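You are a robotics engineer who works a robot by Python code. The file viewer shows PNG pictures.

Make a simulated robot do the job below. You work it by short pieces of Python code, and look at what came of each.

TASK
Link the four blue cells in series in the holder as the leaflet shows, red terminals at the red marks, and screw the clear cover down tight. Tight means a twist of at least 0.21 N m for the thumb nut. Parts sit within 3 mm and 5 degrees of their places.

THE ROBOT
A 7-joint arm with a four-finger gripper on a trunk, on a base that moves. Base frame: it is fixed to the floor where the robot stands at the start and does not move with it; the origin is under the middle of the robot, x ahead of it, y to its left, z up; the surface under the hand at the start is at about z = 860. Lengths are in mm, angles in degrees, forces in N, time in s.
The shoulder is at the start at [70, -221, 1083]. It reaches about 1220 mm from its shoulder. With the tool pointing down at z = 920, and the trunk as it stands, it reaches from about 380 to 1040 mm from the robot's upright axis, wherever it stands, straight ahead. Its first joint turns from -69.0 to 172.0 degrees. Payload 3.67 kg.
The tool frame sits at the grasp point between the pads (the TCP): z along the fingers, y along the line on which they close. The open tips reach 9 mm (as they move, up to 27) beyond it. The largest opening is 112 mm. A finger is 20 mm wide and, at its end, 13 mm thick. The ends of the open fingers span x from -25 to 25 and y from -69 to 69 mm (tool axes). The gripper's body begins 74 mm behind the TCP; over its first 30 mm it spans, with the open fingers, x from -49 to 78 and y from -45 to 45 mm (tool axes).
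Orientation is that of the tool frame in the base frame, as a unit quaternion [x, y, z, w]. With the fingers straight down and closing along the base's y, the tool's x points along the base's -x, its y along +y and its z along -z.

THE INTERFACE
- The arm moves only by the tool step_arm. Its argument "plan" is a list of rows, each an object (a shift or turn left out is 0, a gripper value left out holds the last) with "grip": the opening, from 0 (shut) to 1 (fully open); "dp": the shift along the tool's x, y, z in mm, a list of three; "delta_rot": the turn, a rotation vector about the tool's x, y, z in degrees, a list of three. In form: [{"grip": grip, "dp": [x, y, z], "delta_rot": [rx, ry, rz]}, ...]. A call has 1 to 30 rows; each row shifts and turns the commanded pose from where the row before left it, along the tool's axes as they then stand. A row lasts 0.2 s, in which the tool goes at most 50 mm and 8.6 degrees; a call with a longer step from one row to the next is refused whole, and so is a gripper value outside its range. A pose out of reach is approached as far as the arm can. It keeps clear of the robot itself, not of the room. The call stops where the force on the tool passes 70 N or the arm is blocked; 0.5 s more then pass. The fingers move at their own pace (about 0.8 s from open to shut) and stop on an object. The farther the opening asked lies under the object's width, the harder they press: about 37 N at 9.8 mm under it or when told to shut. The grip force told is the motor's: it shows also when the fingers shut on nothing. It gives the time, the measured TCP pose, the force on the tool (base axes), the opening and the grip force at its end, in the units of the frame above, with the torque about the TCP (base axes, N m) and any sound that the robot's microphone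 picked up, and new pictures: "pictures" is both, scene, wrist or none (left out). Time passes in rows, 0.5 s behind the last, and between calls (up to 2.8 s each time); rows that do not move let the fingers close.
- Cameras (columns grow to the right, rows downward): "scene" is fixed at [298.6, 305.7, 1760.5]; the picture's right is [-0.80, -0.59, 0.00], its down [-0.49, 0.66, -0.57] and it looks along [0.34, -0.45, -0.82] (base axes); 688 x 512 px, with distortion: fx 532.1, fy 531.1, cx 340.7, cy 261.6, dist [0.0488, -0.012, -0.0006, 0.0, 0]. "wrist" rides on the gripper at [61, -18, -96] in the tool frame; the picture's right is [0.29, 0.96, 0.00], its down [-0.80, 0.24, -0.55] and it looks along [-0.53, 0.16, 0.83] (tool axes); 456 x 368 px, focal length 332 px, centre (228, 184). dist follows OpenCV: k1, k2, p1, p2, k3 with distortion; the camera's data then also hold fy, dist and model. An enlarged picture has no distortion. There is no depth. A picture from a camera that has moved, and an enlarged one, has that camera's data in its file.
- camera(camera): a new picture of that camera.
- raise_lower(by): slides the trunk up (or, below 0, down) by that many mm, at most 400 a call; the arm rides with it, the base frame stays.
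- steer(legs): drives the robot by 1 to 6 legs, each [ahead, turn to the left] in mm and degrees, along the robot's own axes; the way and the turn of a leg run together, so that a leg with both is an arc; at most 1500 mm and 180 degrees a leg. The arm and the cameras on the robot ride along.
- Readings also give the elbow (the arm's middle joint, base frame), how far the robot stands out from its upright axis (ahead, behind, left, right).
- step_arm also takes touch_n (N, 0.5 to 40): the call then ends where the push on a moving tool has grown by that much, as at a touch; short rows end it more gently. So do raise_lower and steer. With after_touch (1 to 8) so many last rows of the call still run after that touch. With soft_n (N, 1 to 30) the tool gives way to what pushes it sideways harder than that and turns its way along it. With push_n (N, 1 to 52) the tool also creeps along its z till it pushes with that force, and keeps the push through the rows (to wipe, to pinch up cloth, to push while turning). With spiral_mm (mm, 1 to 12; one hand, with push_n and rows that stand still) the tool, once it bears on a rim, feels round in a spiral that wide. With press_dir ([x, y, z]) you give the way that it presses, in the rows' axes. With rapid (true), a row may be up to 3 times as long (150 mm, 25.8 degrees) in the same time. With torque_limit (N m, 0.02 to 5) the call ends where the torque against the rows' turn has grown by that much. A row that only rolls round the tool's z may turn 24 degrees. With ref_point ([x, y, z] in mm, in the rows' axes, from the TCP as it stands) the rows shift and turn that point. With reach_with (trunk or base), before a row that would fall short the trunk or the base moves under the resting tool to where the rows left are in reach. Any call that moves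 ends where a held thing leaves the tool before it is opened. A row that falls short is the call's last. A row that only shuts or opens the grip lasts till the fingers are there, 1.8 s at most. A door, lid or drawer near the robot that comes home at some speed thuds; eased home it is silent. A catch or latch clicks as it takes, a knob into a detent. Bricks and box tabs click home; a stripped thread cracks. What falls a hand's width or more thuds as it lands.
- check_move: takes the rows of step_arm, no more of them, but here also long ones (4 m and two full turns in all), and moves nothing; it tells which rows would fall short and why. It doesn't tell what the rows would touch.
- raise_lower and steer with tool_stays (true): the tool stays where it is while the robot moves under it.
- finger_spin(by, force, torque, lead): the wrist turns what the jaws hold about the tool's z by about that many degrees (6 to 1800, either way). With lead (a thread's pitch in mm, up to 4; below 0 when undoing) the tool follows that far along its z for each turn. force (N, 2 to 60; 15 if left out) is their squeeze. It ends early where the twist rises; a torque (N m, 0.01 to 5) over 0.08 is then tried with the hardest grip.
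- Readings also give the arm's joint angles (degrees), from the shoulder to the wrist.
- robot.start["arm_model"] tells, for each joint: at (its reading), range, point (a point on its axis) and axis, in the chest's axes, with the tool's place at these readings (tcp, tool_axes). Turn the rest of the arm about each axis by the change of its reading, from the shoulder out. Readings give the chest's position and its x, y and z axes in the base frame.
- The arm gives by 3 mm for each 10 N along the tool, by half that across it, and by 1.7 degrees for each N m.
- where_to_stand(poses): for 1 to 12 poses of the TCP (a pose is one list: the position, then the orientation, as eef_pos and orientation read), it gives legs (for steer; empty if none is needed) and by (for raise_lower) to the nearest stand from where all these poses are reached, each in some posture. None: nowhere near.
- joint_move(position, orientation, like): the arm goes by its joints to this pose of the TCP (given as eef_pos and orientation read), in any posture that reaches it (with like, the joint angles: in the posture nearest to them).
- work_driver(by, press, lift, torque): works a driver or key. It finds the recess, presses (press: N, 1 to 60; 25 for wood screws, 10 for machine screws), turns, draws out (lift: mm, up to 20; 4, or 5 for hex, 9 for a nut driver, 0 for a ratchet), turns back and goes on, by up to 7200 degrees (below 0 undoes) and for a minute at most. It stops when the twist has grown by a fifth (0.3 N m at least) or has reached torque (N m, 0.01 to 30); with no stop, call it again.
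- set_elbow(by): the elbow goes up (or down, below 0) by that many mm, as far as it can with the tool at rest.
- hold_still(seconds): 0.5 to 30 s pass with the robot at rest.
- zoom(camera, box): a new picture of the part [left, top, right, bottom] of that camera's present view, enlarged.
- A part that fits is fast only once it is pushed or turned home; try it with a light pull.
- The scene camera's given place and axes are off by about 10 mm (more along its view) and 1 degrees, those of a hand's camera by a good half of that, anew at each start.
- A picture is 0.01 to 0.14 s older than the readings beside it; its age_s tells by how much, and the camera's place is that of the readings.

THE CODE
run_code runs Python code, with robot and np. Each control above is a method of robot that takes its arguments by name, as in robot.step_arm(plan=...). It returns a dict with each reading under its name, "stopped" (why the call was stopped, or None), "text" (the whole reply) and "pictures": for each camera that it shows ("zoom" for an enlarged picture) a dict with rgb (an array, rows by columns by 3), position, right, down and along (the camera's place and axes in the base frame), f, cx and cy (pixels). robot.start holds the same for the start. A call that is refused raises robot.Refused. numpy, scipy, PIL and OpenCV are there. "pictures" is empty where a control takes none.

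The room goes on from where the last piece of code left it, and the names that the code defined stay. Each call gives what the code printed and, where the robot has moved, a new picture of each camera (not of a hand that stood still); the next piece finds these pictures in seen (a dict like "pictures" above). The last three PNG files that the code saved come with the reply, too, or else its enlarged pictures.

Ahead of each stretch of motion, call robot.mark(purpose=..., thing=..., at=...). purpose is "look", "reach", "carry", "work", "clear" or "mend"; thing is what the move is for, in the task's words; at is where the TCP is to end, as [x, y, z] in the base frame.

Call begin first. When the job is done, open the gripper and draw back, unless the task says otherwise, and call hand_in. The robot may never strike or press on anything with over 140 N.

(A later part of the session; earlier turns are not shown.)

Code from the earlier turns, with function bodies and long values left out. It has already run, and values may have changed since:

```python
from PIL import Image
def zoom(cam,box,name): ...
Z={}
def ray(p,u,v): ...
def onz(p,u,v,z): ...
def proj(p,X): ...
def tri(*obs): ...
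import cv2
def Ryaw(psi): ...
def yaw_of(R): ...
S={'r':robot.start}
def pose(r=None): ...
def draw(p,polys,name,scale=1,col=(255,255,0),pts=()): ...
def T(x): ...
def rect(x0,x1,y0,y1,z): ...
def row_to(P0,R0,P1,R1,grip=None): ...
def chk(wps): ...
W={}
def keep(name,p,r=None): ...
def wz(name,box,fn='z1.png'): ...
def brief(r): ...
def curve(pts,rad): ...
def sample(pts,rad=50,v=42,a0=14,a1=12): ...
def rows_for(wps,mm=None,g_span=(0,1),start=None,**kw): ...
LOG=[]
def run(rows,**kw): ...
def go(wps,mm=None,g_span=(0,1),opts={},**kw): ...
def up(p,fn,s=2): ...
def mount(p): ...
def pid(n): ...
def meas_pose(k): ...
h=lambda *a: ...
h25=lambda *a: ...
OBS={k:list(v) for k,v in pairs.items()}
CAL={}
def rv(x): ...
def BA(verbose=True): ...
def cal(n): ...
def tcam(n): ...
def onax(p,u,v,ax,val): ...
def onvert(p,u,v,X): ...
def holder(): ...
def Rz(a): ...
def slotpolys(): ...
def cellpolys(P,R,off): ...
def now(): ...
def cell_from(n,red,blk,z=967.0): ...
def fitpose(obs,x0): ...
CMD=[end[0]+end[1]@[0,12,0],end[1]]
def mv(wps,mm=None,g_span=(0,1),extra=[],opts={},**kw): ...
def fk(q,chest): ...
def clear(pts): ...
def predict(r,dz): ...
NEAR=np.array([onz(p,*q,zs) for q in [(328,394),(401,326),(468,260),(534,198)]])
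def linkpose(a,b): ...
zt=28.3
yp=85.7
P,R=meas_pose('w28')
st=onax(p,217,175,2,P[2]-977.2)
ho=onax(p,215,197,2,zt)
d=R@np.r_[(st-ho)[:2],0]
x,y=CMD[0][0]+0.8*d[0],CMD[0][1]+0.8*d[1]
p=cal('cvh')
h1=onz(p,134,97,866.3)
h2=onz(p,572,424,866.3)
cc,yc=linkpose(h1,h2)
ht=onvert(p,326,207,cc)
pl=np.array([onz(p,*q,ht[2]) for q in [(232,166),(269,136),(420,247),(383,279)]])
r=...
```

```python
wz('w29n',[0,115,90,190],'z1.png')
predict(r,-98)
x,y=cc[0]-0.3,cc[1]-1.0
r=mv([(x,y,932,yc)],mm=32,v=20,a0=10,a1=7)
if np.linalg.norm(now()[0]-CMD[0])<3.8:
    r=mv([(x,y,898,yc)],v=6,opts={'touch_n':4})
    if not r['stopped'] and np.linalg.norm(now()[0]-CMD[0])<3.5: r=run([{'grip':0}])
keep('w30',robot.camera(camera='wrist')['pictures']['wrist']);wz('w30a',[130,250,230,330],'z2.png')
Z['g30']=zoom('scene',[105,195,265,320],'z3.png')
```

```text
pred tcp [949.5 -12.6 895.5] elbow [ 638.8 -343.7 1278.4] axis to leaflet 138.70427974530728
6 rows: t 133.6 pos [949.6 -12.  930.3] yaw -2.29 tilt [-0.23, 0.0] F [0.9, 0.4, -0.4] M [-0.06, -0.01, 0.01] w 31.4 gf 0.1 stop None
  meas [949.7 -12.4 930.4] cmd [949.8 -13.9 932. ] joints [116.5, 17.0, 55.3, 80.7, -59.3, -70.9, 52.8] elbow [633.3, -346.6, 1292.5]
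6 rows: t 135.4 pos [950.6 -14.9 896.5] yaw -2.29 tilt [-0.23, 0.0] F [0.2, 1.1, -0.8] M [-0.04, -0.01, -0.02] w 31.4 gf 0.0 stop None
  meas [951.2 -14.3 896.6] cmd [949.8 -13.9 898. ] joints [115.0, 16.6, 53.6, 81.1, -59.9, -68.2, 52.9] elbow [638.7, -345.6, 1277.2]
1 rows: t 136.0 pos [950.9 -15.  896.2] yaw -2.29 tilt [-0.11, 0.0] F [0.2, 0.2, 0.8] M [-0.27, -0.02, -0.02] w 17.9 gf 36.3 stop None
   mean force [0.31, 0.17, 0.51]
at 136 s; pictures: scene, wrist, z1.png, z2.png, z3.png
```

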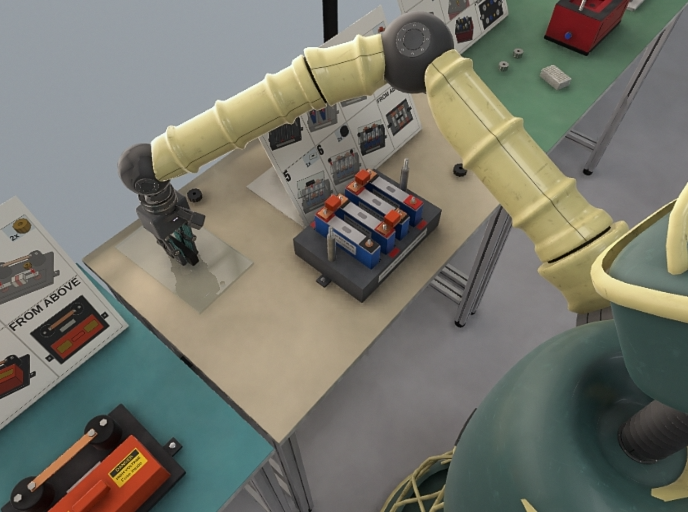

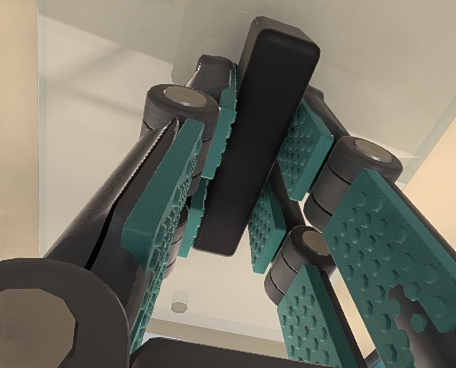

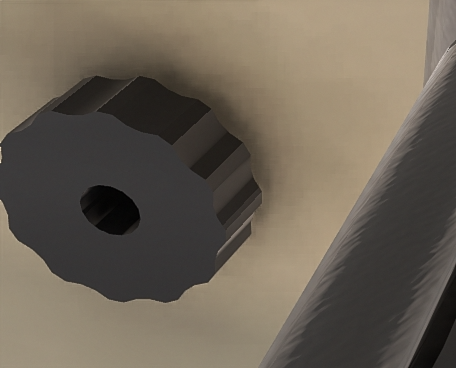

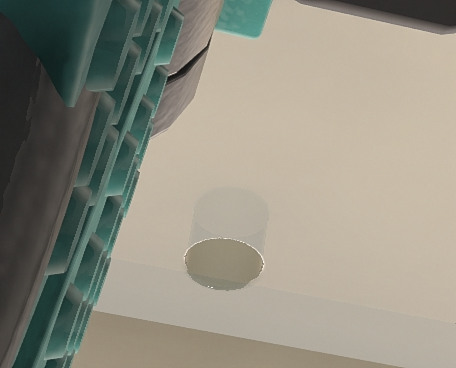

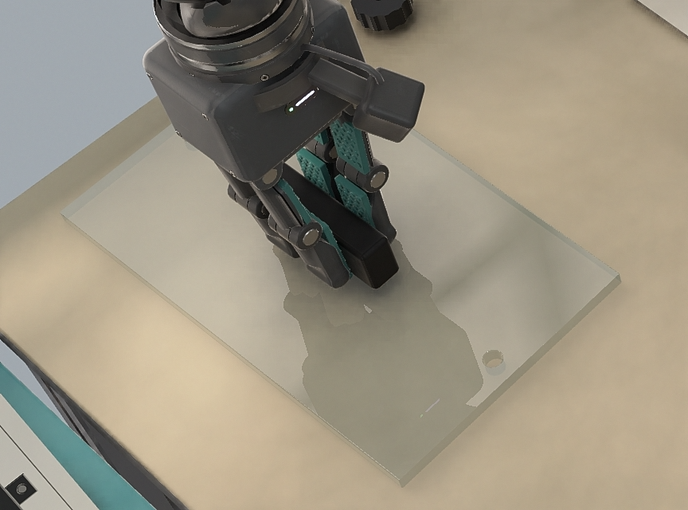

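```python
P,R=meas_pose('w30');zc=P[2]-866.3;print(P,'far hole',onax(tcam('w30a'),224,264,2,zc),'near hole',R.T@(onz(cal('g30'),492,358,866.3)-P))
p1,p2=CAL['X']['post1'],CAL['X']['post2'];c,yp=linkpose(p1,p2);tgt=c-Ryaw(yp)@[0.8,0,0]+[-0.4,-0.5,0];print(c,yp,tgt)
robot.mark(purpose='carry',thing='clear cover',at=[float(tgt[0]),float(tgt[1]),1022])
r=mv([(CMD[0][0],CMD[0][1],990,yc),(850,-30,1120,15),(715,-80,1120,55),(tgt[0],tgt[1],1120,yp),(tgt[0],tgt[1],1092,yp)],rad=[45,60,70,22],v=38,a0=11,a1=8)
if np.linalg.norm(now()[0]-CMD[0])<3.5: r=mv([(tgt[0],tgt[1],1054,yp)],v=15,a0=10,a1=6)
keep('w31',robot.camera(camera='wrist')['pictures']['wrist']);wz('w31a',[130,240,230,320],'z1.png')
Z['g31a']=zoom('scene',[285,190,400,276],'z2.png');Z['g31b']=zoom('scene',[345,115,460,201],'z3.png')
```

```text
[951.4 -14.4 896.3] far hole [-115.     0.3   30. ] near hole [115.1  -0.3  29.8]
[ 663.6 -276.1 1011.7] 85.19409793326354 [ 663.2 -275.9 1011.7]
21 rows: t 140.5 pos [ 663.  -277.7 1090.9] yaw 84.89 tilt [0.08, 0.08] F [-1.0, 0.1, -3.5] M [0.0, 0.01, 0.01] w 17.9 gf 36.4 stop None
  meas [ 663.1 -276.9 1091. ] cmd [ 663.2 -275.9 1092. ] joints [132.7, 61.7, 68.8, 122.6, -64.5, -94.3, -26.9] elbow [380.0, -664.8, 1263.2]
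5 rows: t 141.9 pos [ 661.7 -275.6 1052.9] yaw 84.89 tilt [0.08, 0.08] F [0.9, 0.0, -4.0] M [0.02, -0.04, 0.0] w 17.9 gf 37.2 stop None
  meas [ 661.8 -275.6 1052.8] cmd [ 663.2 -275.9 1054. ] joints [131.0, 62.3, 66.7, 124.6, -67.3, -91.2, -26.3] elbow [383.0, -666.8, 1251.7]
at 142 s; pictures: scene, wrist, z1.png, z2.png, z3.png
```

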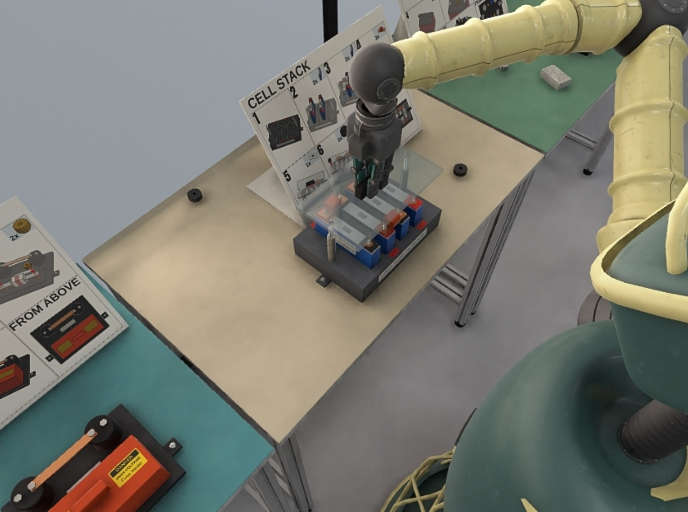

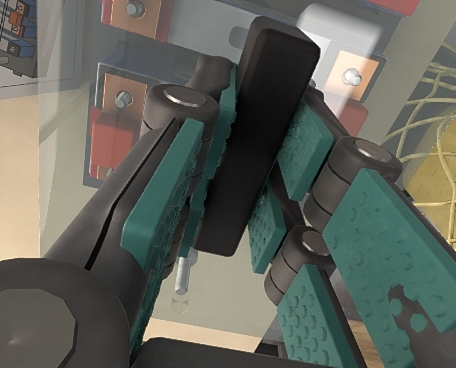

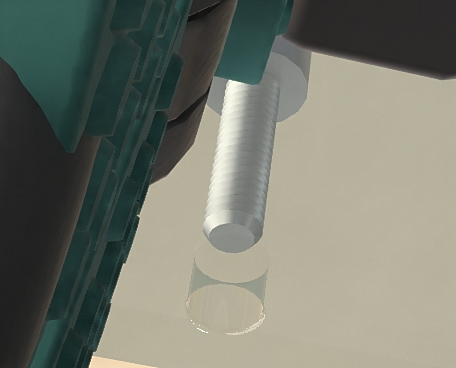

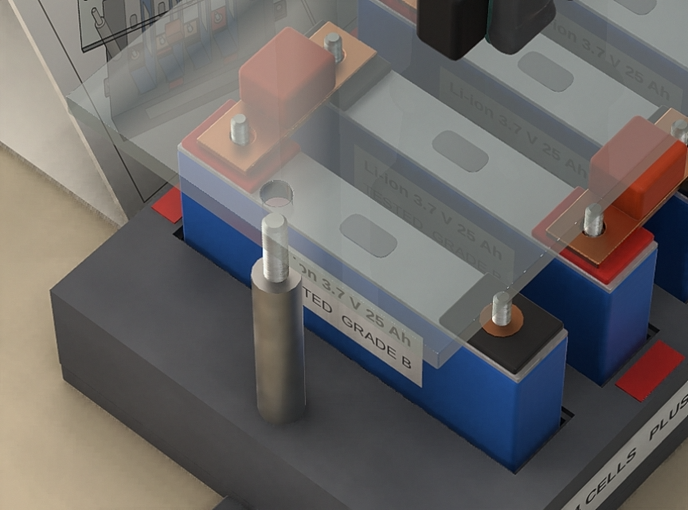

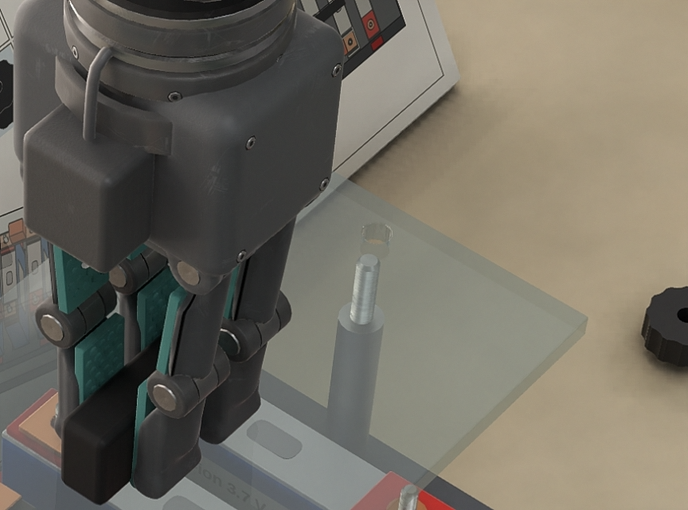

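```python
def crop(p,u,v,r=40,s=8):
    im=np.pad(p['rgb'],((r,r),(r,r),(0,0)))[v:v+2*r,u:u+2*r].astype(float)
    lo,hi=np.percentile(im,1),np.percentile(im,99.5);im=np.clip((im-lo)/(hi-lo)*255,0,255).astype(np.uint8)
    return cv2.resize(im,None,fx=s,fy=s,interpolation=cv2.INTER_CUBIC)
Image.fromarray(np.hstack([crop(Z['g31a'],276,205),crop(Z['g31b'],373,248)])).save('z1.png')
```

```text
at 142 s; pictures: z1.png
```

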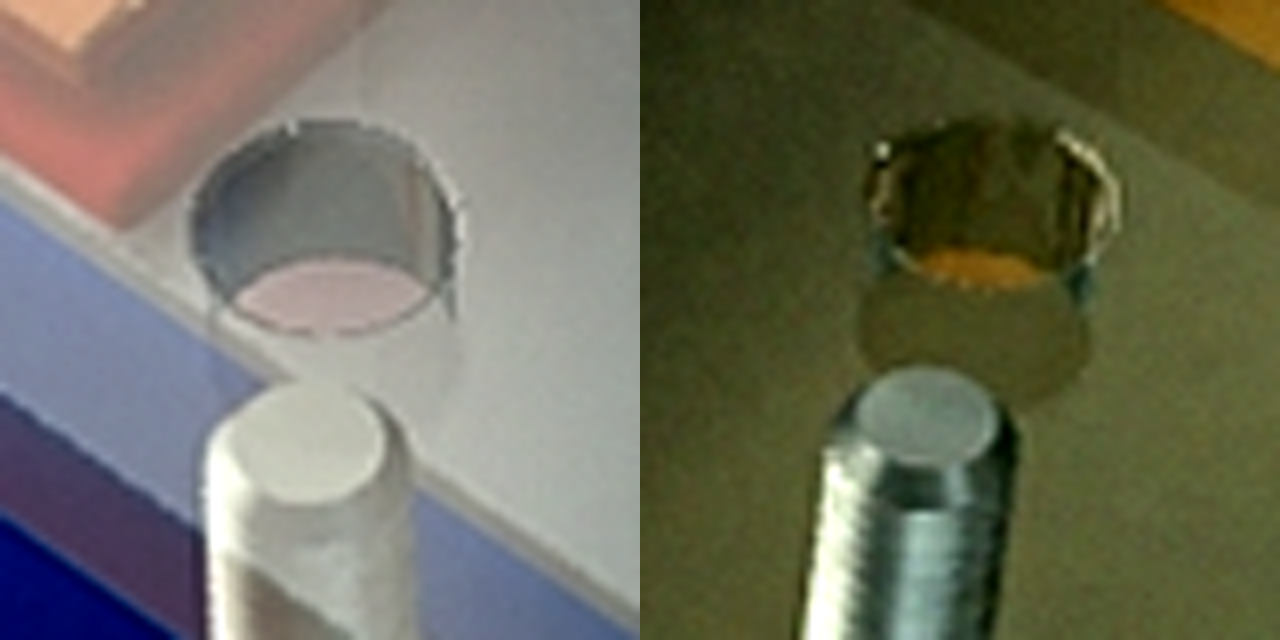

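```python
def uc(u0,v0,x,y,r=40,s=8): return (u0-r+(x+.5)/s-.5,v0-r+(y+.5)/s-.5)
H1,e1=tri((cal('g31a'),*uc(276,205,326,227)),(cal('w31a'),226,309))
Q1,e2=tri((cal('g31a'),*uc(276,205,307,443)),(cal('w31a'),232,238))
print(H1,e1,Q1,e2,'post-hole',Q1-H1)
Q2=onz(cal('g31b'),*uc(373,248,926-640,415),1011.7)
for dz in (10,11,12):
    H2=onz(cal('g31b'),*uc(373,248,992-640,204),1011.7+dz);print(dz,Q2-H2,'spacing diff',np.linalg.norm((H1-H2)[:2])-np.linalg.norm((Q1-Q2)[:2]))
```

```text
[ 672.2 -163.4 1024.8] [0.6, 0.6] [ 672.5 -162.  1012.9] [0.4, 0.4] post-hole [  0.3   1.4 -11.9]
10 [  0.3   2.9 -10. ] spacing diff 1.4886594436659664
11 [  0.8   2.  -11. ] spacing diff 0.5972161336482884
12 [  1.2   1.1 -12. ] spacing diff -0.2929326569756938
at 142 s; pictures: none, as the robot has not moved
```

```python
x,y=CMD[0][0]+0.7,CMD[0][1]+1.0;yp+=0.18
r=mv([(x,y,1052.5,yp),(x,y,1014,yp)],rad=0.7,v=3.5,opts={'touch_n':8})
```

```text
12 rows: t 144.7 pos [ 663.9 -274.9 1022.1] yaw 85.22 tilt [0.01, 0.16] F [-1.0, 0.6, -4.7] M [0.01, 0.02, -0.11] w 17.9 gf 37.1 stop stopped in row 11: the force on the tool changed by as much as was asked; the commanded pose now lies on the row's line, as far along as the tool got
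  meas [ 663.6 -274.5 1021.6] cmd [ 663.9 -274.9 1021.6] joints [128.4, 62.7, 65.9, 125.9, -70.0, -89.1, -26.1] elbow [389.3, -669.4, 1238.3]
at 145 s; pictures: scene, wrist
```

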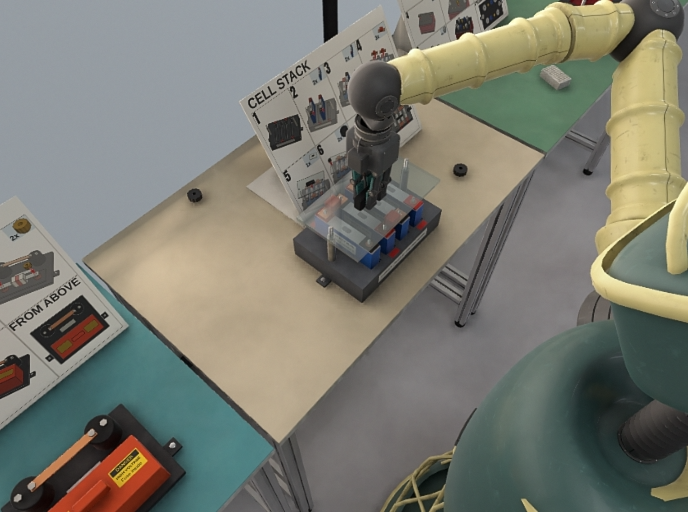

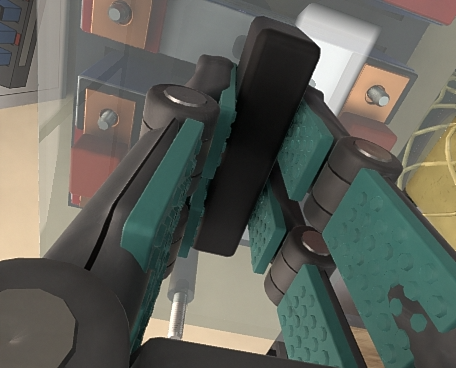

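```python
OBS['nut1'].append(('w29n',110,210));OBS['post1']+=[('w31a',232,238),('g31a',*uc(276,205,307,443))];OBS['post2'].append(('g31b',*uc(373,248,926-640,415)))
BA(False);n1,n2,p1,p2=[CAL['X'][k].copy() for k in('nut1','nut2','post1','post2')];print(n1,n2,p1,p2)
p=cal('w13n')
for q in [(202,85),(262,101),(317,146),(349,207),(343,266),(304,310),(248,321),(186,305),(128,259),(99,199),(101,144),(136,99)]:
    d=onz(p,*q,n2[2])-n2;print(round(np.linalg.norm(d),1),round(np.degrees(np.arctan2(d[1],d[0]))%30,1),end=' | ')
print()
p=cal('w29n')
for q in [(103,112),(167,141),(211,184),(226,235),(213,280),(172,302),(116,300),(55,272),(10,226)]:
    d=onz(p,*q,n1[2])-n1;print(round(np.linalg.norm(d),1),round(np.degrees(np.arctan2(d[1],d[0]))%30,1),end=' | ')
print(S['r']['text'])
```

```text
cost 65.7 n 213 scene [1.73, 2.25, 13.48, 0.08, -0.15, 0.51] wrist [-10.09, -1.71, 4.33, 0.52, -0.09, -0.08] sd [1.55, 1.6, 1.75, 0.09, 0.09, 0.06, 0.36, 0.3, 0.97, 0.08, 0.1, 0.08]
big [('leafTL', 'w0l', [-2.4, 3.3]), (('f', 2, 2, -1), 'g2', [-2.6, 5.5]), (('f', 2, -1, -1), 'g2', [-2.8, 6.1])]
pose corr {'w0': [0.1, 0.0, 0.2], 'w1': [0.2, -0.1, 0.0], 'w10': [-0.0, 0.3, -0.2], 'w12': [-1.1, 0.7, 0.1], 'w13': [0.6, -0.2, 0.3], 'w14': [0.4, -0.1, 0.3], 'w15': [-0.1, -0.2, 0.1], 'w19': [-0.1, 0.0, -0.1], 'w2': [-0.4, -0.1, -0.3], 'w29': [-0.0, 0.3, -0.2], 'w3': [-0.2, -0.1, 0.0], 'w31': [0.5, -0.2, -0.3], 'w4': [-0.0, -0.3, 0.1], 'w8': [-0.0, 0.1, -0.1]}
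[1044.6 -144.1  876.5] [ 599.3 -561.3  876.5] [ 672.8 -162.4 1012.6] [ 653.5 -389.6 1012.6]
16.1 25.6 | 16.2 29.6 | 16.0 0.5 | 16.2 29.9 | 16.0 28.9 | 16.2 25.9 | 16.1 26.8 | 16.2 27.3 | 16.2 25.0 | 16.1 24.5 | 16.2 27.0 | 16.3 27.3 | 
16.1 29.1 | 16.1 27.6 | 16.5 29.3 | 16.1 29.3 | 16.4 28.0 | 16.2 28.6 | 16.0 28.7 | 15.7 26.1 | 15.7 24.1 | clock: 144.7
eef_pos: [663.9, -274.9, 1022.1]
orientation: [-0.677, 0.736, 0.001, -0.001]
contact_force: [-1.0, 0.6, -4.7]
moment: [0.01, 0.02, -0.11]
gripper_width: 17.9
gripper_force: 37.1
joint angles: [128.4, 62.7, 65.9, 125.9, -70.0, -89.1, -26.1]
elbow: [389.3, -669.4, 1238.3]
joints allow a turn about the tool's z of: [200.0, -150.0]
trunk travel left (down, up): [-533.0, 307.0]
robot x, y, heading: [99.6, 1.0, 0.1]
stands out: [620.0, 280.0, 300.0, 758.0]
chest position: [100.6, -1.4, 1083.8]
chest axes: [[1.0, -0.002, -0.0003], [0.002, 1.0, 0.0006], [0.0003, -0.0006, 1.0]]
stopped in row 11: the force on the tool changed by as much as was asked; the commanded pose now lies on the row's line, as far along as the tool got
at 145 s; pictures: none, as the robot has not moved
```

```python
yn=87.3
robot.mark(purpose='clear',thing='clear cover',at=[float(a) for a in CMD[0]])
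run([{'grip':30/112}])
robot.mark(purpose='reach',thing='thumb nut',at=[float(n2[0]),float(n2[1]),890])
r=mv([(CMD[0][0],CMD[0][1],1105,yp),(n2[0],n2[1]-0.5,1105,yn),(n2[0],n2[1]-0.5,975,yn)],mm=50,g_span=(0.3,0.7),rad=[40,60],v=36,a0=10,a1=7)
keep('w32',robot.camera(camera='wrist')['pictures']['wrist']);print(proj(cal('w32'),n2))
wz('w32a',[175,25,305,130],'z1.png')
Z['all4']=zoom('scene',[290,145,450,275],'z2.png')
```

```text
1 rows: t 145.2 pos [ 663.6 -274.7 1021.8] yaw 85.22 tilt [0.01, 0.16] F [-1.3, 0.6, 0.0] M [0.02, 0.03, 0.01] w 29.9 gf 0.0 stop None
   mean force [-0.34, -0.18, -1.03]
18 rows: t 149.1 pos [ 598.7 -561.4  974.4] yaw 87.41 tilt [0.0, 0.0] F [-0.7, -0.3, -0.4] M [-0.03, -0.02, 0.0] w 51.4 gf 0.1 stop None
  meas [ 599.1 -560.8  974.8] cmd [ 599.3 -561.8  975. ] joints [136.5, 94.8, 59.9, 120.9, -84.6, -105.8, -59.6] elbow [173.0, -743.3, 1064.0]
[236.6  80.6]
at 149 s; pictures: scene, wrist, z1.png, z2.png
```

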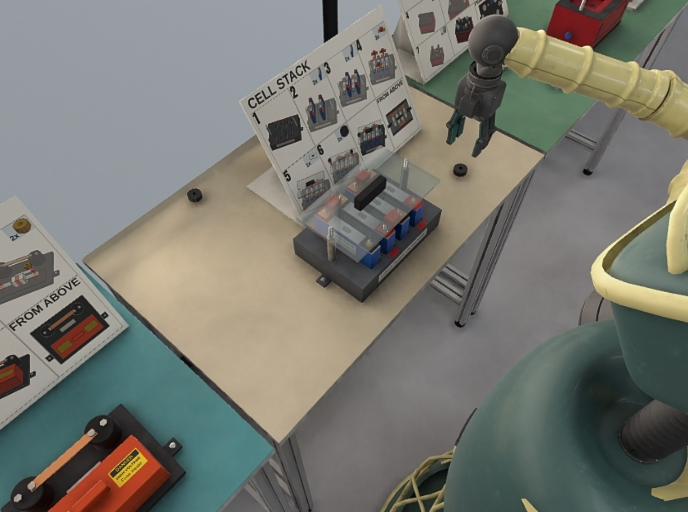

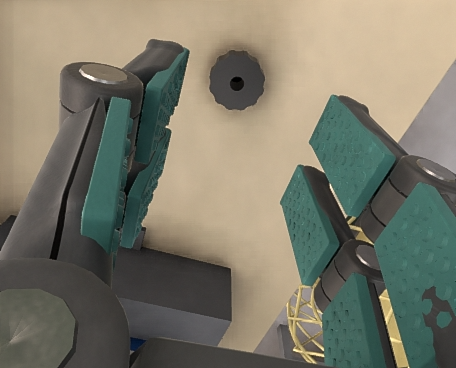

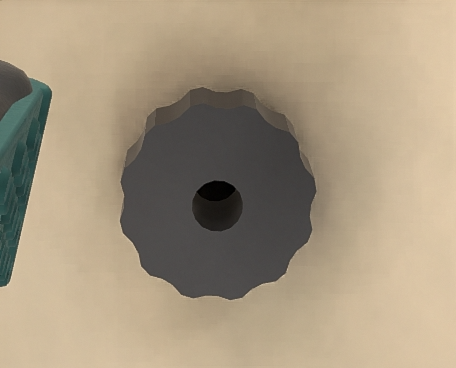

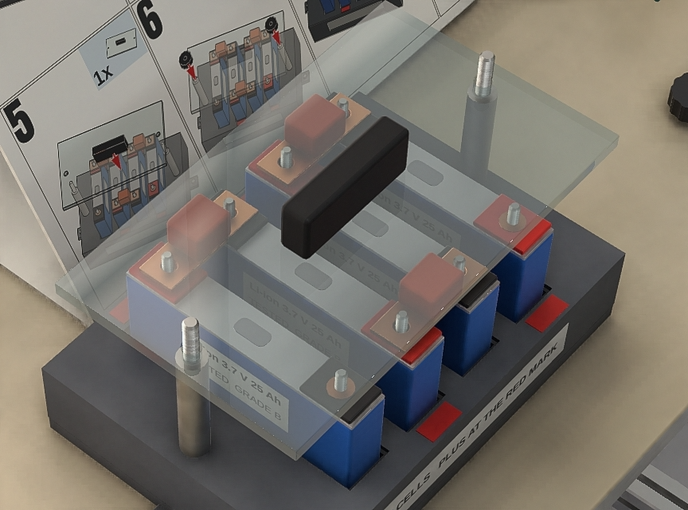

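```python
c=onz(cal('w32a'),217,206,876.5);print(c)
def nut_hole(name,zt_guess,fn='t.png'):
    """centre of the nut's bore in the tool frame (top face at tool z = zt_guess)"""
    u,v=proj(tcam('w32'),[0,0,zt_guess]);p=wz(name,[int(u-70),int(v-56),int(u+70),int(v+57)],fn);t=tcam(name)
    g=np.arange(-8,8.01,0.1);X,Y=np.meshgrid(g,g);q=proj(t,np.stack([X,Y,np.full_like(X,zt_guess)],-1))
    im=cv2.remap(p['rgb'].astype(np.float32),q[...,0].astype(np.float32),q[...,1].astype(np.float32),cv2.INTER_LINEAR)
    ref=np.median(im[np.hypot(X,Y)>7],axis=0);d=np.linalg.norm(cv2.GaussianBlur(im,(0,0),1.0)-ref,axis=-1)
    m=(d>0.16*np.linalg.norm(ref)).astype(np.uint8);cs,_=cv2.findContours(m,cv2.RETR_EXTERNAL,cv2.CHAIN_APPROX_NONE)
    (a,b),rr=cv2.minEnclosingCircle(max(cs,key=cv2.contourArea));o=np.array([a*0.1-8,b*0.1-8,zt_guess]);print('bore',o.round(2).tolist(),'r',round(rr*0.1,2));return o,rr*0.1
x,y=c[0],c[1]-0.7
r=mv([(x,y,914,yn)],mm=46,v=20,a0=10,a1=7)
P,R=now();o,rr=nut_hole('w33a',P[2]-876.5,'z1.png')
if np.linalg.norm(P-CMD[0])<3.5 and 3.4<rr<4.8 and np.linalg.norm(o[:2])<3:
    d=R@[o[0],o[1],0];x+=0.8*d[0];y+=0.8*d[1]
    r=mv([(x,y,908,yn),(x,y,890,yn)],v=6,rad=2,opts={'touch_n':4})
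    if not r['stopped'] and np.linalg.norm(now()[0]-CMD[0])<3: 
        r=run([{'grip':0}]);P,R=now();znut=P[2]-876.5;o,rr=nut_hole('w34a',znut,'z2.png')
```

```text
[ 598.7 -559.5  876.5]
6 rows: t 150.9 pos [ 598.9 -559.8  914.4] yaw 87.41 tilt [-0.08, 0.08] F [0.2, 0.6, 0.2] M [-0.01, -0.02, -0.06] w 45.1 gf 0.0 stop None
  meas [ 598.9 -559.4  914.7] cmd [ 598.7 -560.2  914. ] joints [129.6, 96.3, 59.7, 122.3, -88.5, -99.9, -60.3] elbow [160.1, -739.6, 1054.0]
bore [-0.09, -0.26, 38.21] r 4.22
5 rows: t 152.3 pos [ 598.6 -559.   890.6] yaw 87.41 tilt [-0.08, 0.08] F [1.3, 0.0, 0.2] M [0.03, -0.01, 0.02] w 45.1 gf 0.1 stop None
  meas [ 598.3 -559.   891.1] cmd [ 598.9 -560.2  890. ] joints [128.4, 96.7, 58.1, 122.6, -90.1, -97.6, -60.3] elbow [159.2, -739.4, 1051.4]
1 rows: t 153.1 pos [ 599.  -559.   890.9] yaw 87.41 tilt [0.08, 0.08] F [0.1, 0.5, 0.5] M [0.0, -0.01, -0.01] w 29.7 gf 36.6 stop None
   mean force [0.15, 0.08, 0.07]
bore [-0.11, 0.07, 14.93] r 4.24
at 153 s; pictures: scene, wrist, z1.png, z2.png
```

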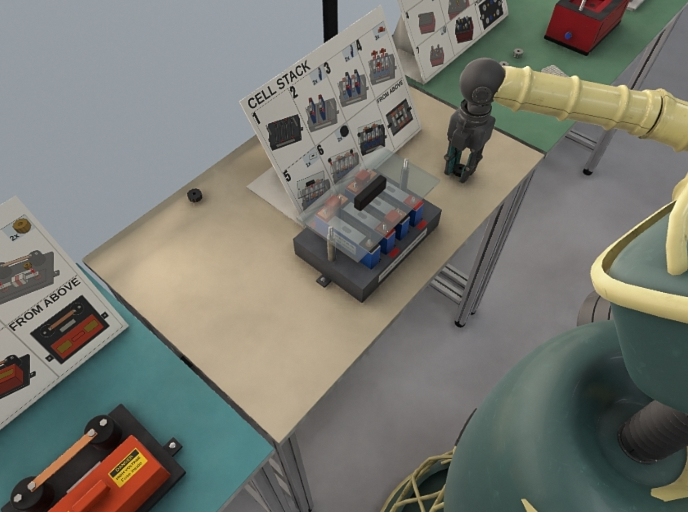

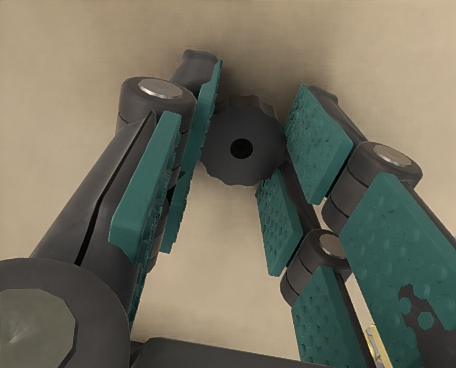

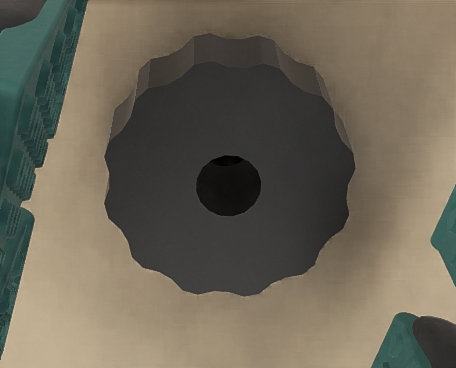

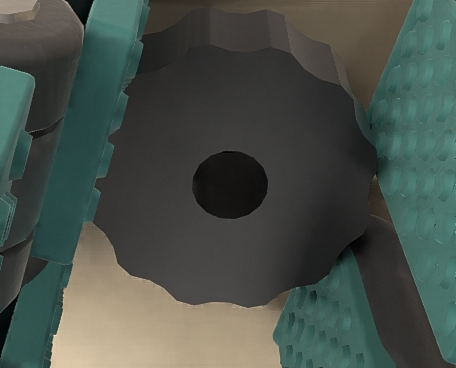

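```python
robot.mark(purpose='carry',thing='thumb nut',at=[float(p2[0]),float(p2[1]),1041])
x,y=p2[0]+0.1,p2[1]-0.5
r=mv([(CMD[0][0],CMD[0][1],1118,yn),(x,y,1118,yn),(x,y,1108,yn)],rad=[70,9],v=36,a0=11,a1=7)
keep('w35',robot.camera(camera='wrist')['pictures']['wrist']);wz('w35a',[175,25,305,130],'z1.png');print(proj(cal('w35a'),p2))
```

```text
15 rows: t 156.5 pos [ 652.  -389.2 1109.5] yaw 87.41 tilt [0.08, 0.08] F [1.3, -0.6, -0.1] M [0.01, 0.01, 0.02] w 29.7 gf 36.3 stop None
  meas [ 653.2 -389.1 1109.7] cmd [ 653.6 -390.1 1108. ] joints [136.0, 72.2, 68.2, 119.5, -67.1, -102.8, -40.2] elbow [310.5, -706.5, 1212.6]
[214.9 195.3]
at 157 s; pictures: scene, wrist, z1.png
```

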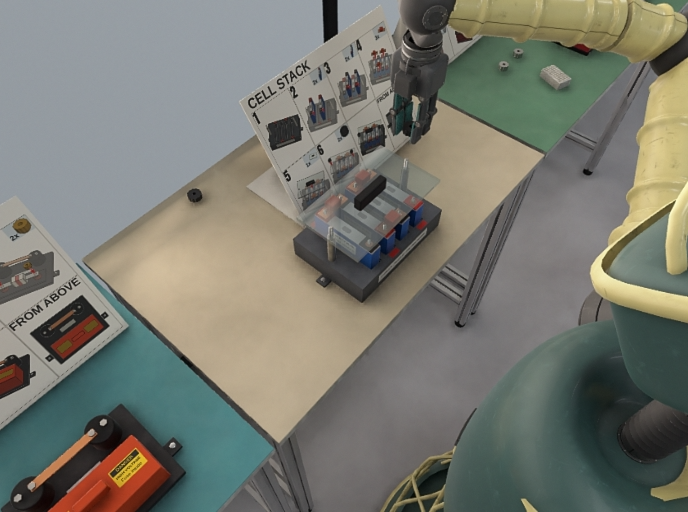

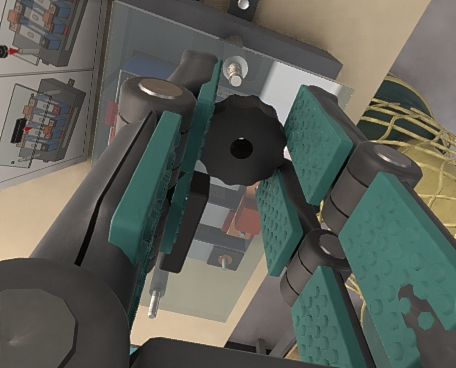

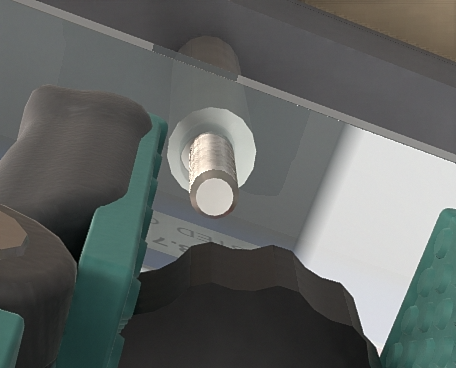

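```python
P,R=meas_pose('w35');q=onz(cal('w35a'),214,197,p2[2]);d=q-(P+R@[o[0],o[1],31]);print(q,d)
wz('w35b',[105,265,205,345],'t.png')
x+=0.6*d[0];y+=0.6*d[1]
r=mv([(x,y,1047,yn)],v=18,a0=10,a1=6)
keep('w36',robot.camera(camera='wrist')['pictures']['wrist']);wz('w36a',[175,25,305,130],'t.png')
Z['g36']=zoom('scene',[350,105,465,191],'t.png')
def circ(c,r_,n=36): return [np.array(c)+r_*np.array([np.cos(a),np.sin(a),0]) for a in np.linspace(0,2*np.pi,n)]
P,R=meas_pose('w36')
draw(cal('g36'),[circ([p2[0],p2[1],P[2]-31],16.2),circ([p2[0],p2[1],P[2]-15],4.2),circ(p2,3)],'z1.png',2,pts=[T(v) for v in CAL['T'].values()])
draw(cal('w36a'),[circ([p2[0],p2[1],912.9],8),circ([p2[0],p2[1],985.8],8)],'z2.png',2)
```

```text
[ 653.6 -389.3 1012.6] [  0.5  -0.4 -66.1]
6 rows: t 158.2 pos [ 654.5 -391.3 1046.8] yaw 87.41 tilt [0.08, 0.08] F [-0.2, -1.1, 0.2] M [0.0, -0.01, 0.01] w 29.7 gf 36.8 stop None
  meas [ 655.2 -390.7 1047.2] cmd [ 653.9 -390.3 1047. ] joints [133.3, 74.1, 64.7, 122.6, -71.5, -98.0, -40.2] elbow [305.9, -711.3, 1190.0]
at 158 s; pictures: scene, wrist, t.png, z1.png, z2.png
```

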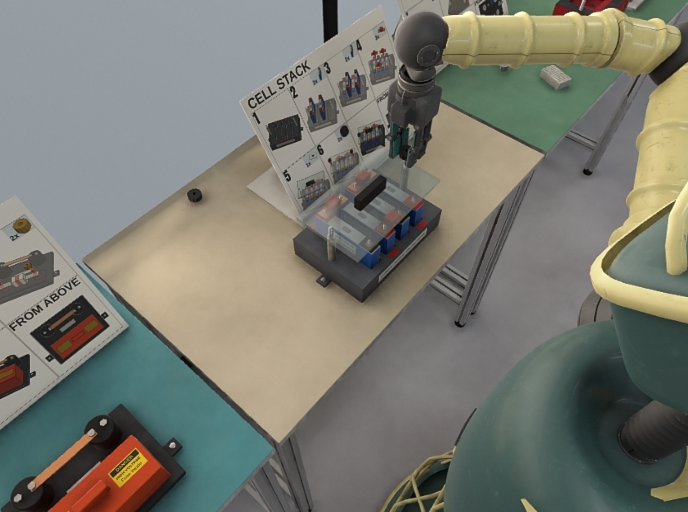

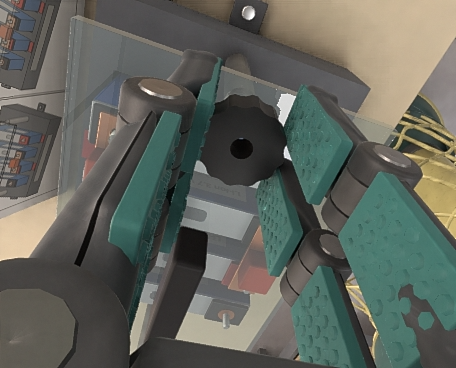

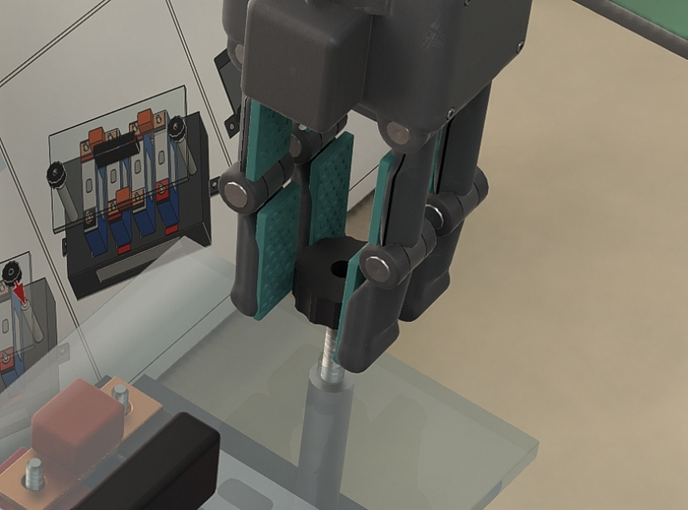

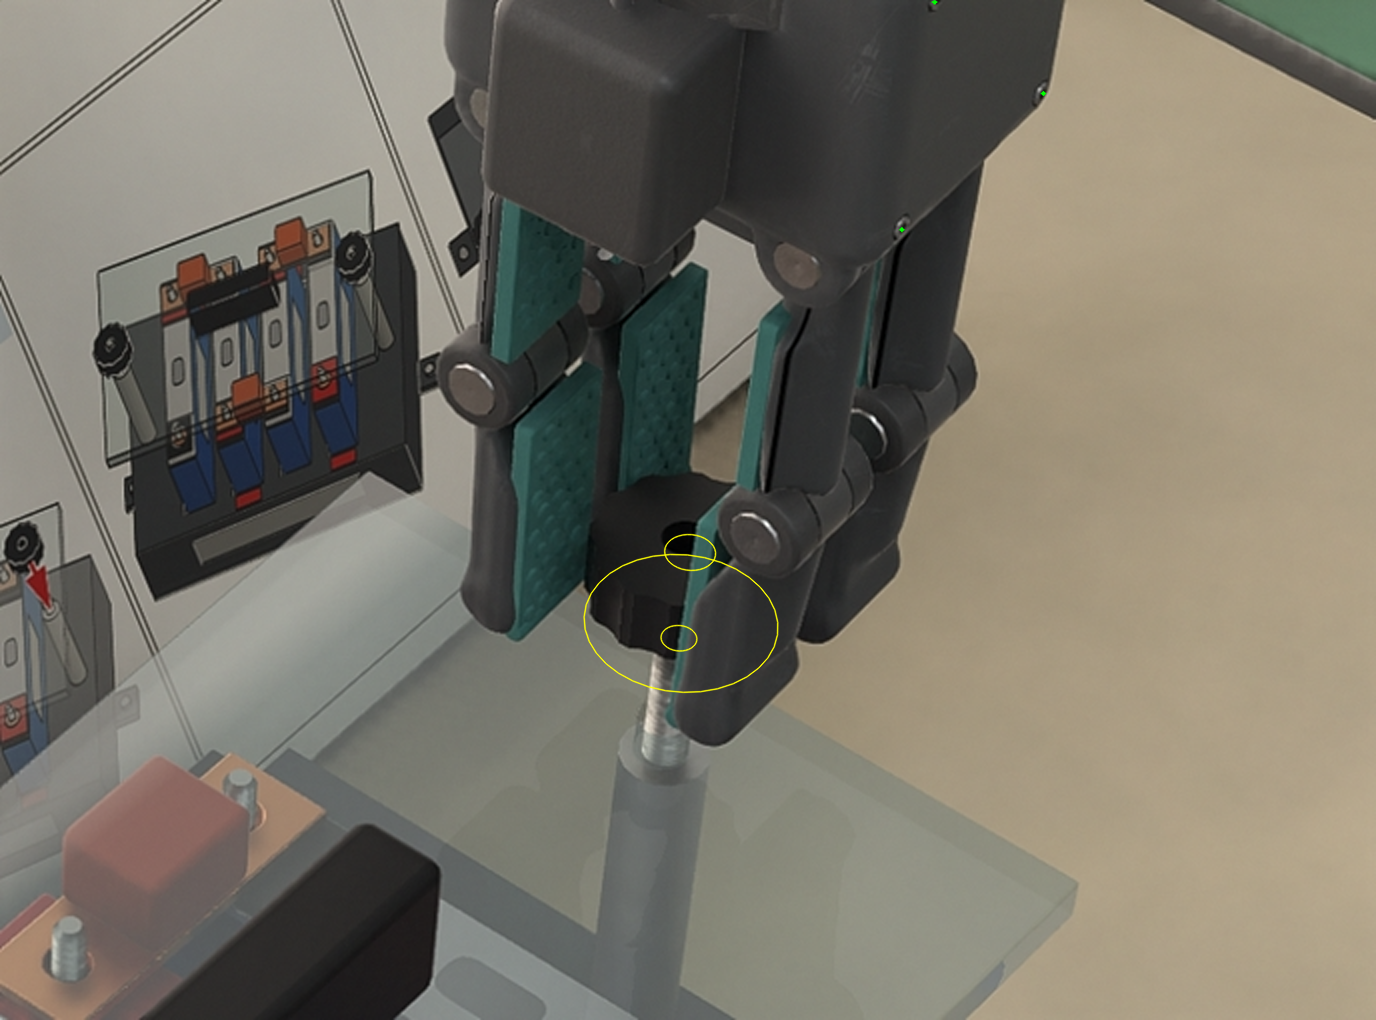

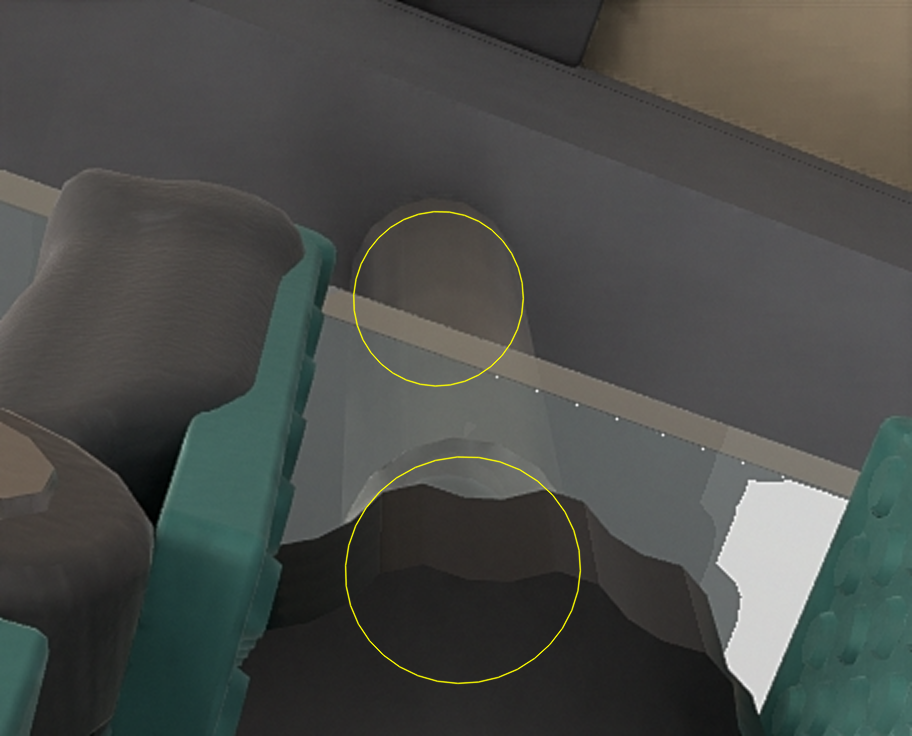

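```python
x-=1.1;y+=0.2
r=mv([(x,y,1046,yn),(x,y,1019,yn)],rad=0.5,v=2.5,opts={'touch_n':5})
print(r['text'])
P,R=now();nut_hole('w37a',znut,'z1.png');Z['g37']=zoom('scene',[350,105,465,191],'z2.png')
```

```text
12 rows: t 160.6 pos [ 652.9 -389.  1029.1] yaw 87.41 tilt [0.08, -0.08] F [2.5, 0.1, -1.0] M [-0.01, -0.15, -0.06] w 29.7 gf 37.4 stop stopped in row 10: the force on the tool changed by as much as was asked; the commanded pose now lies on the row's line, as far along as the tool got
  meas [ 653.2 -388.7 1029.3] cmd [ 652.8 -390.1 1029.3] joints [132.6, 74.7, 63.6, 123.8, -73.0, -96.4, -39.9] elbow [304.6, -717.6, 1188.2]
clock: 160.6
eef_pos: [652.9, -389.0, 1029.1]
orientation: [-0.691, 0.723, 0.0, 0.001]
contact_force: [2.5, 0.1, -1.0]
moment: [-0.01, -0.15, -0.06]
gripper_width: 29.7
gripper_force: 37.4
joint angles: [132.6, 74.7, 63.6, 123.8, -73.0, -96.4, -39.9]
elbow: [304.6, -717.6, 1188.2]
joints allow a turn about the tool's z of: [210.0, -130.0]
trunk travel left (down, up): [-532.0, 308.0]
robot x, y, heading: [99.6, 1.0, 0.1]
stands out: [611.0, 280.0, 300.0, 804.0]
chest position: [100.6, -1.5, 1083.0]
chest axes: [[1.0, -0.0021, -0.0004], [0.0021, 1.0, 0.0007], [0.0004, -0.0007, 1.0]]
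stopped in row 10: the force on the tool changed by as much as was asked; the commanded pose now lies on the row's line, as far along as the tool got
bore [-0.07, 0.12, 14.93] r 4.32
at 161 s; pictures: scene, wrist, z1.png, z2.png
```

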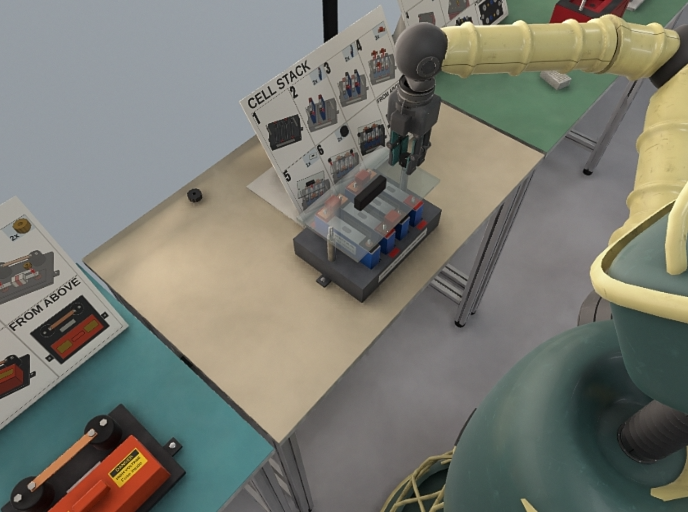

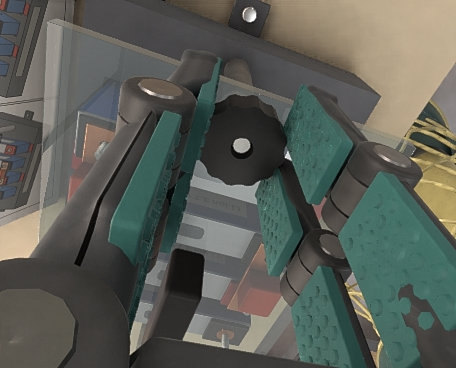

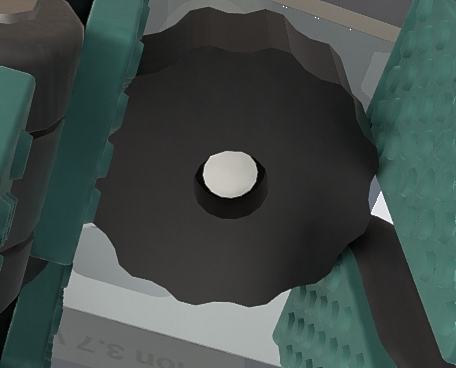

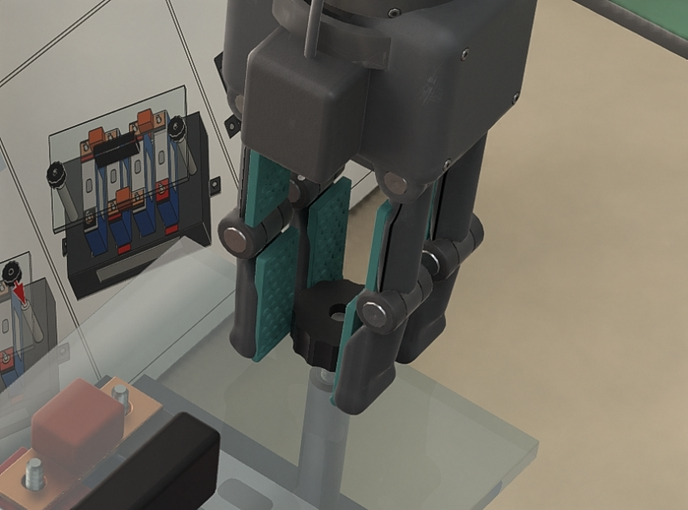

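```python
robot.mark(purpose='work',thing='thumb nut',at=[float(p2[0]),float(p2[1]),1023])
d=CMD[1].T@[0.4,0.2,0]
r=run([{'dp':[float(d[0]),float(d[1]),0],'delta_rot':[0,0,8]}]+[{'delta_rot':[0,0,a]} for a in (16,22,22,22,22,22,22,16,8)],push_n=4,torque_limit=0.25)
print(r['text']);P,R=now();print(P);nut_hole('w38a',znut,'z1.png');Z['g38']=zoom('scene',[350,105,465,191],'z2.png')
```

```text
10 rows: t 163.6 pos [ 652.2 -389.3 1027.3] yaw -92.92 tilt [-0.32, 0.01] F [3.4, -2.3, 4.5] M [-0.03, -0.05, 0.05] w 29.7 gf 36.8 stop None
clock: 163.6
eef_pos: [652.2, -389.3, 1027.3]
orientation: [0.725, 0.689, -0.002, 0.002]
contact_force: [3.4, -2.3, 4.5]
moment: [-0.03, -0.05, 0.05]
gripper_width: 29.7
gripper_force: 36.8
joint angles: [146.3, 71.9, 47.3, 123.8, -71.0, -91.7, 138.8]
elbow: [293.4, -706.5, 1227.7]
joints allow a turn about the tool's z of: [30.0, -310.0]
trunk travel left (down, up): [-532.0, 308.0]
robot x, y, heading: [99.6, 1.0, 0.1]
stands out: [609.0, 280.0, 300.0, 801.0]
chest position: [100.5, -1.6, 1083.1]
chest axes: [[1.0, -0.0021, -0.0003], [0.0021, 1.0, 0.0008], [0.0003, -0.0008, 1.0]]
[ 652.1 -389.8 1028.4]
bore [-0.15, 0.24, 14.93] r 4.25
at 164 s; pictures: scene, wrist, z1.png, z2.png
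```

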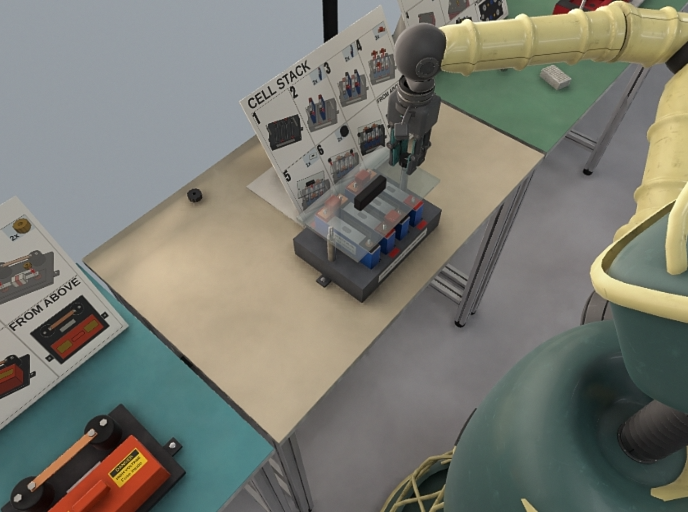

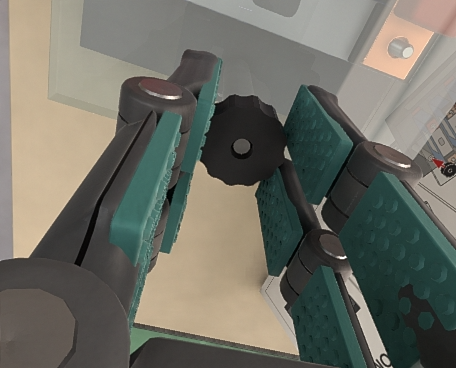

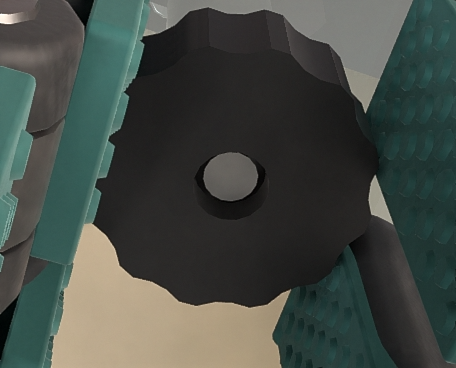

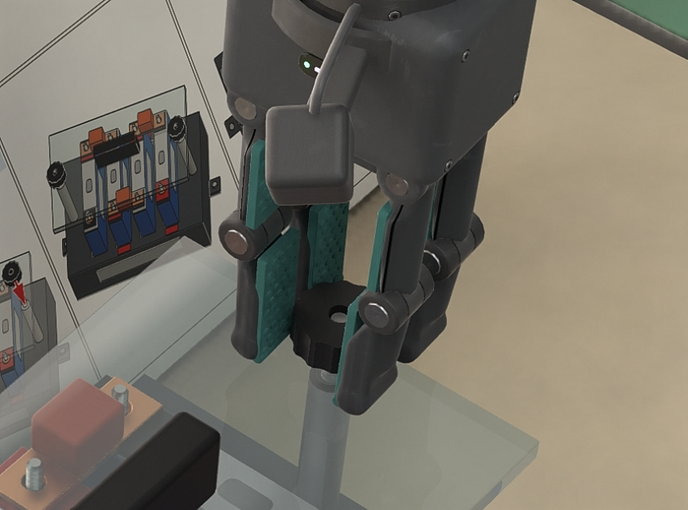

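```python
r=robot.finger_spin(by=1080,force=15,torque=0.35,lead=1.25);S['r']=r;LOG.append(r);print(r['text'])
P,R=now();print(P,yaw_of(R));wz('w39a',[171,92,311,205],'z1.png');Z['g39']=zoom('scene',[350,105,465,191],'z2.png')
```

```text
clock: 207.1
eef_pos: [654.5, -388.6, 1027.0]
orientation: [0.933, 0.359, -0.005, 0.004]
contact_force: [-5.2, -1.1, 1.6]
moment: [0.01, -0.01, 0.01]
gripper_width: 30.6
gripper_force: 36.6
joint angles: [169.3, 50.6, 11.5, 123.6, -57.5, -69.1, 173.0]
elbow: [261.9, -619.2, 1405.0]
trunk travel left (down, up): [-532.0, 308.0]
robot x, y, heading: [99.6, 1.0, 0.1]
stands out: [620.0, 280.0, 300.0, 719.0]
chest position: [100.3, -2.3, 1083.5]
chest axes: [[1.0, -0.0021, 0.0005], [0.0021, 1.0, 0.0008], [-0.0005, -0.0008, 1.0]]
fingers rolled: 423.0
strokes: 9
stopped: the arm has no room for the strokes
[ 654.8 -388.4 1027.2] -138.0164949057232
at 207 s; pictures: scene, wrist, z1.png, z2.png
```

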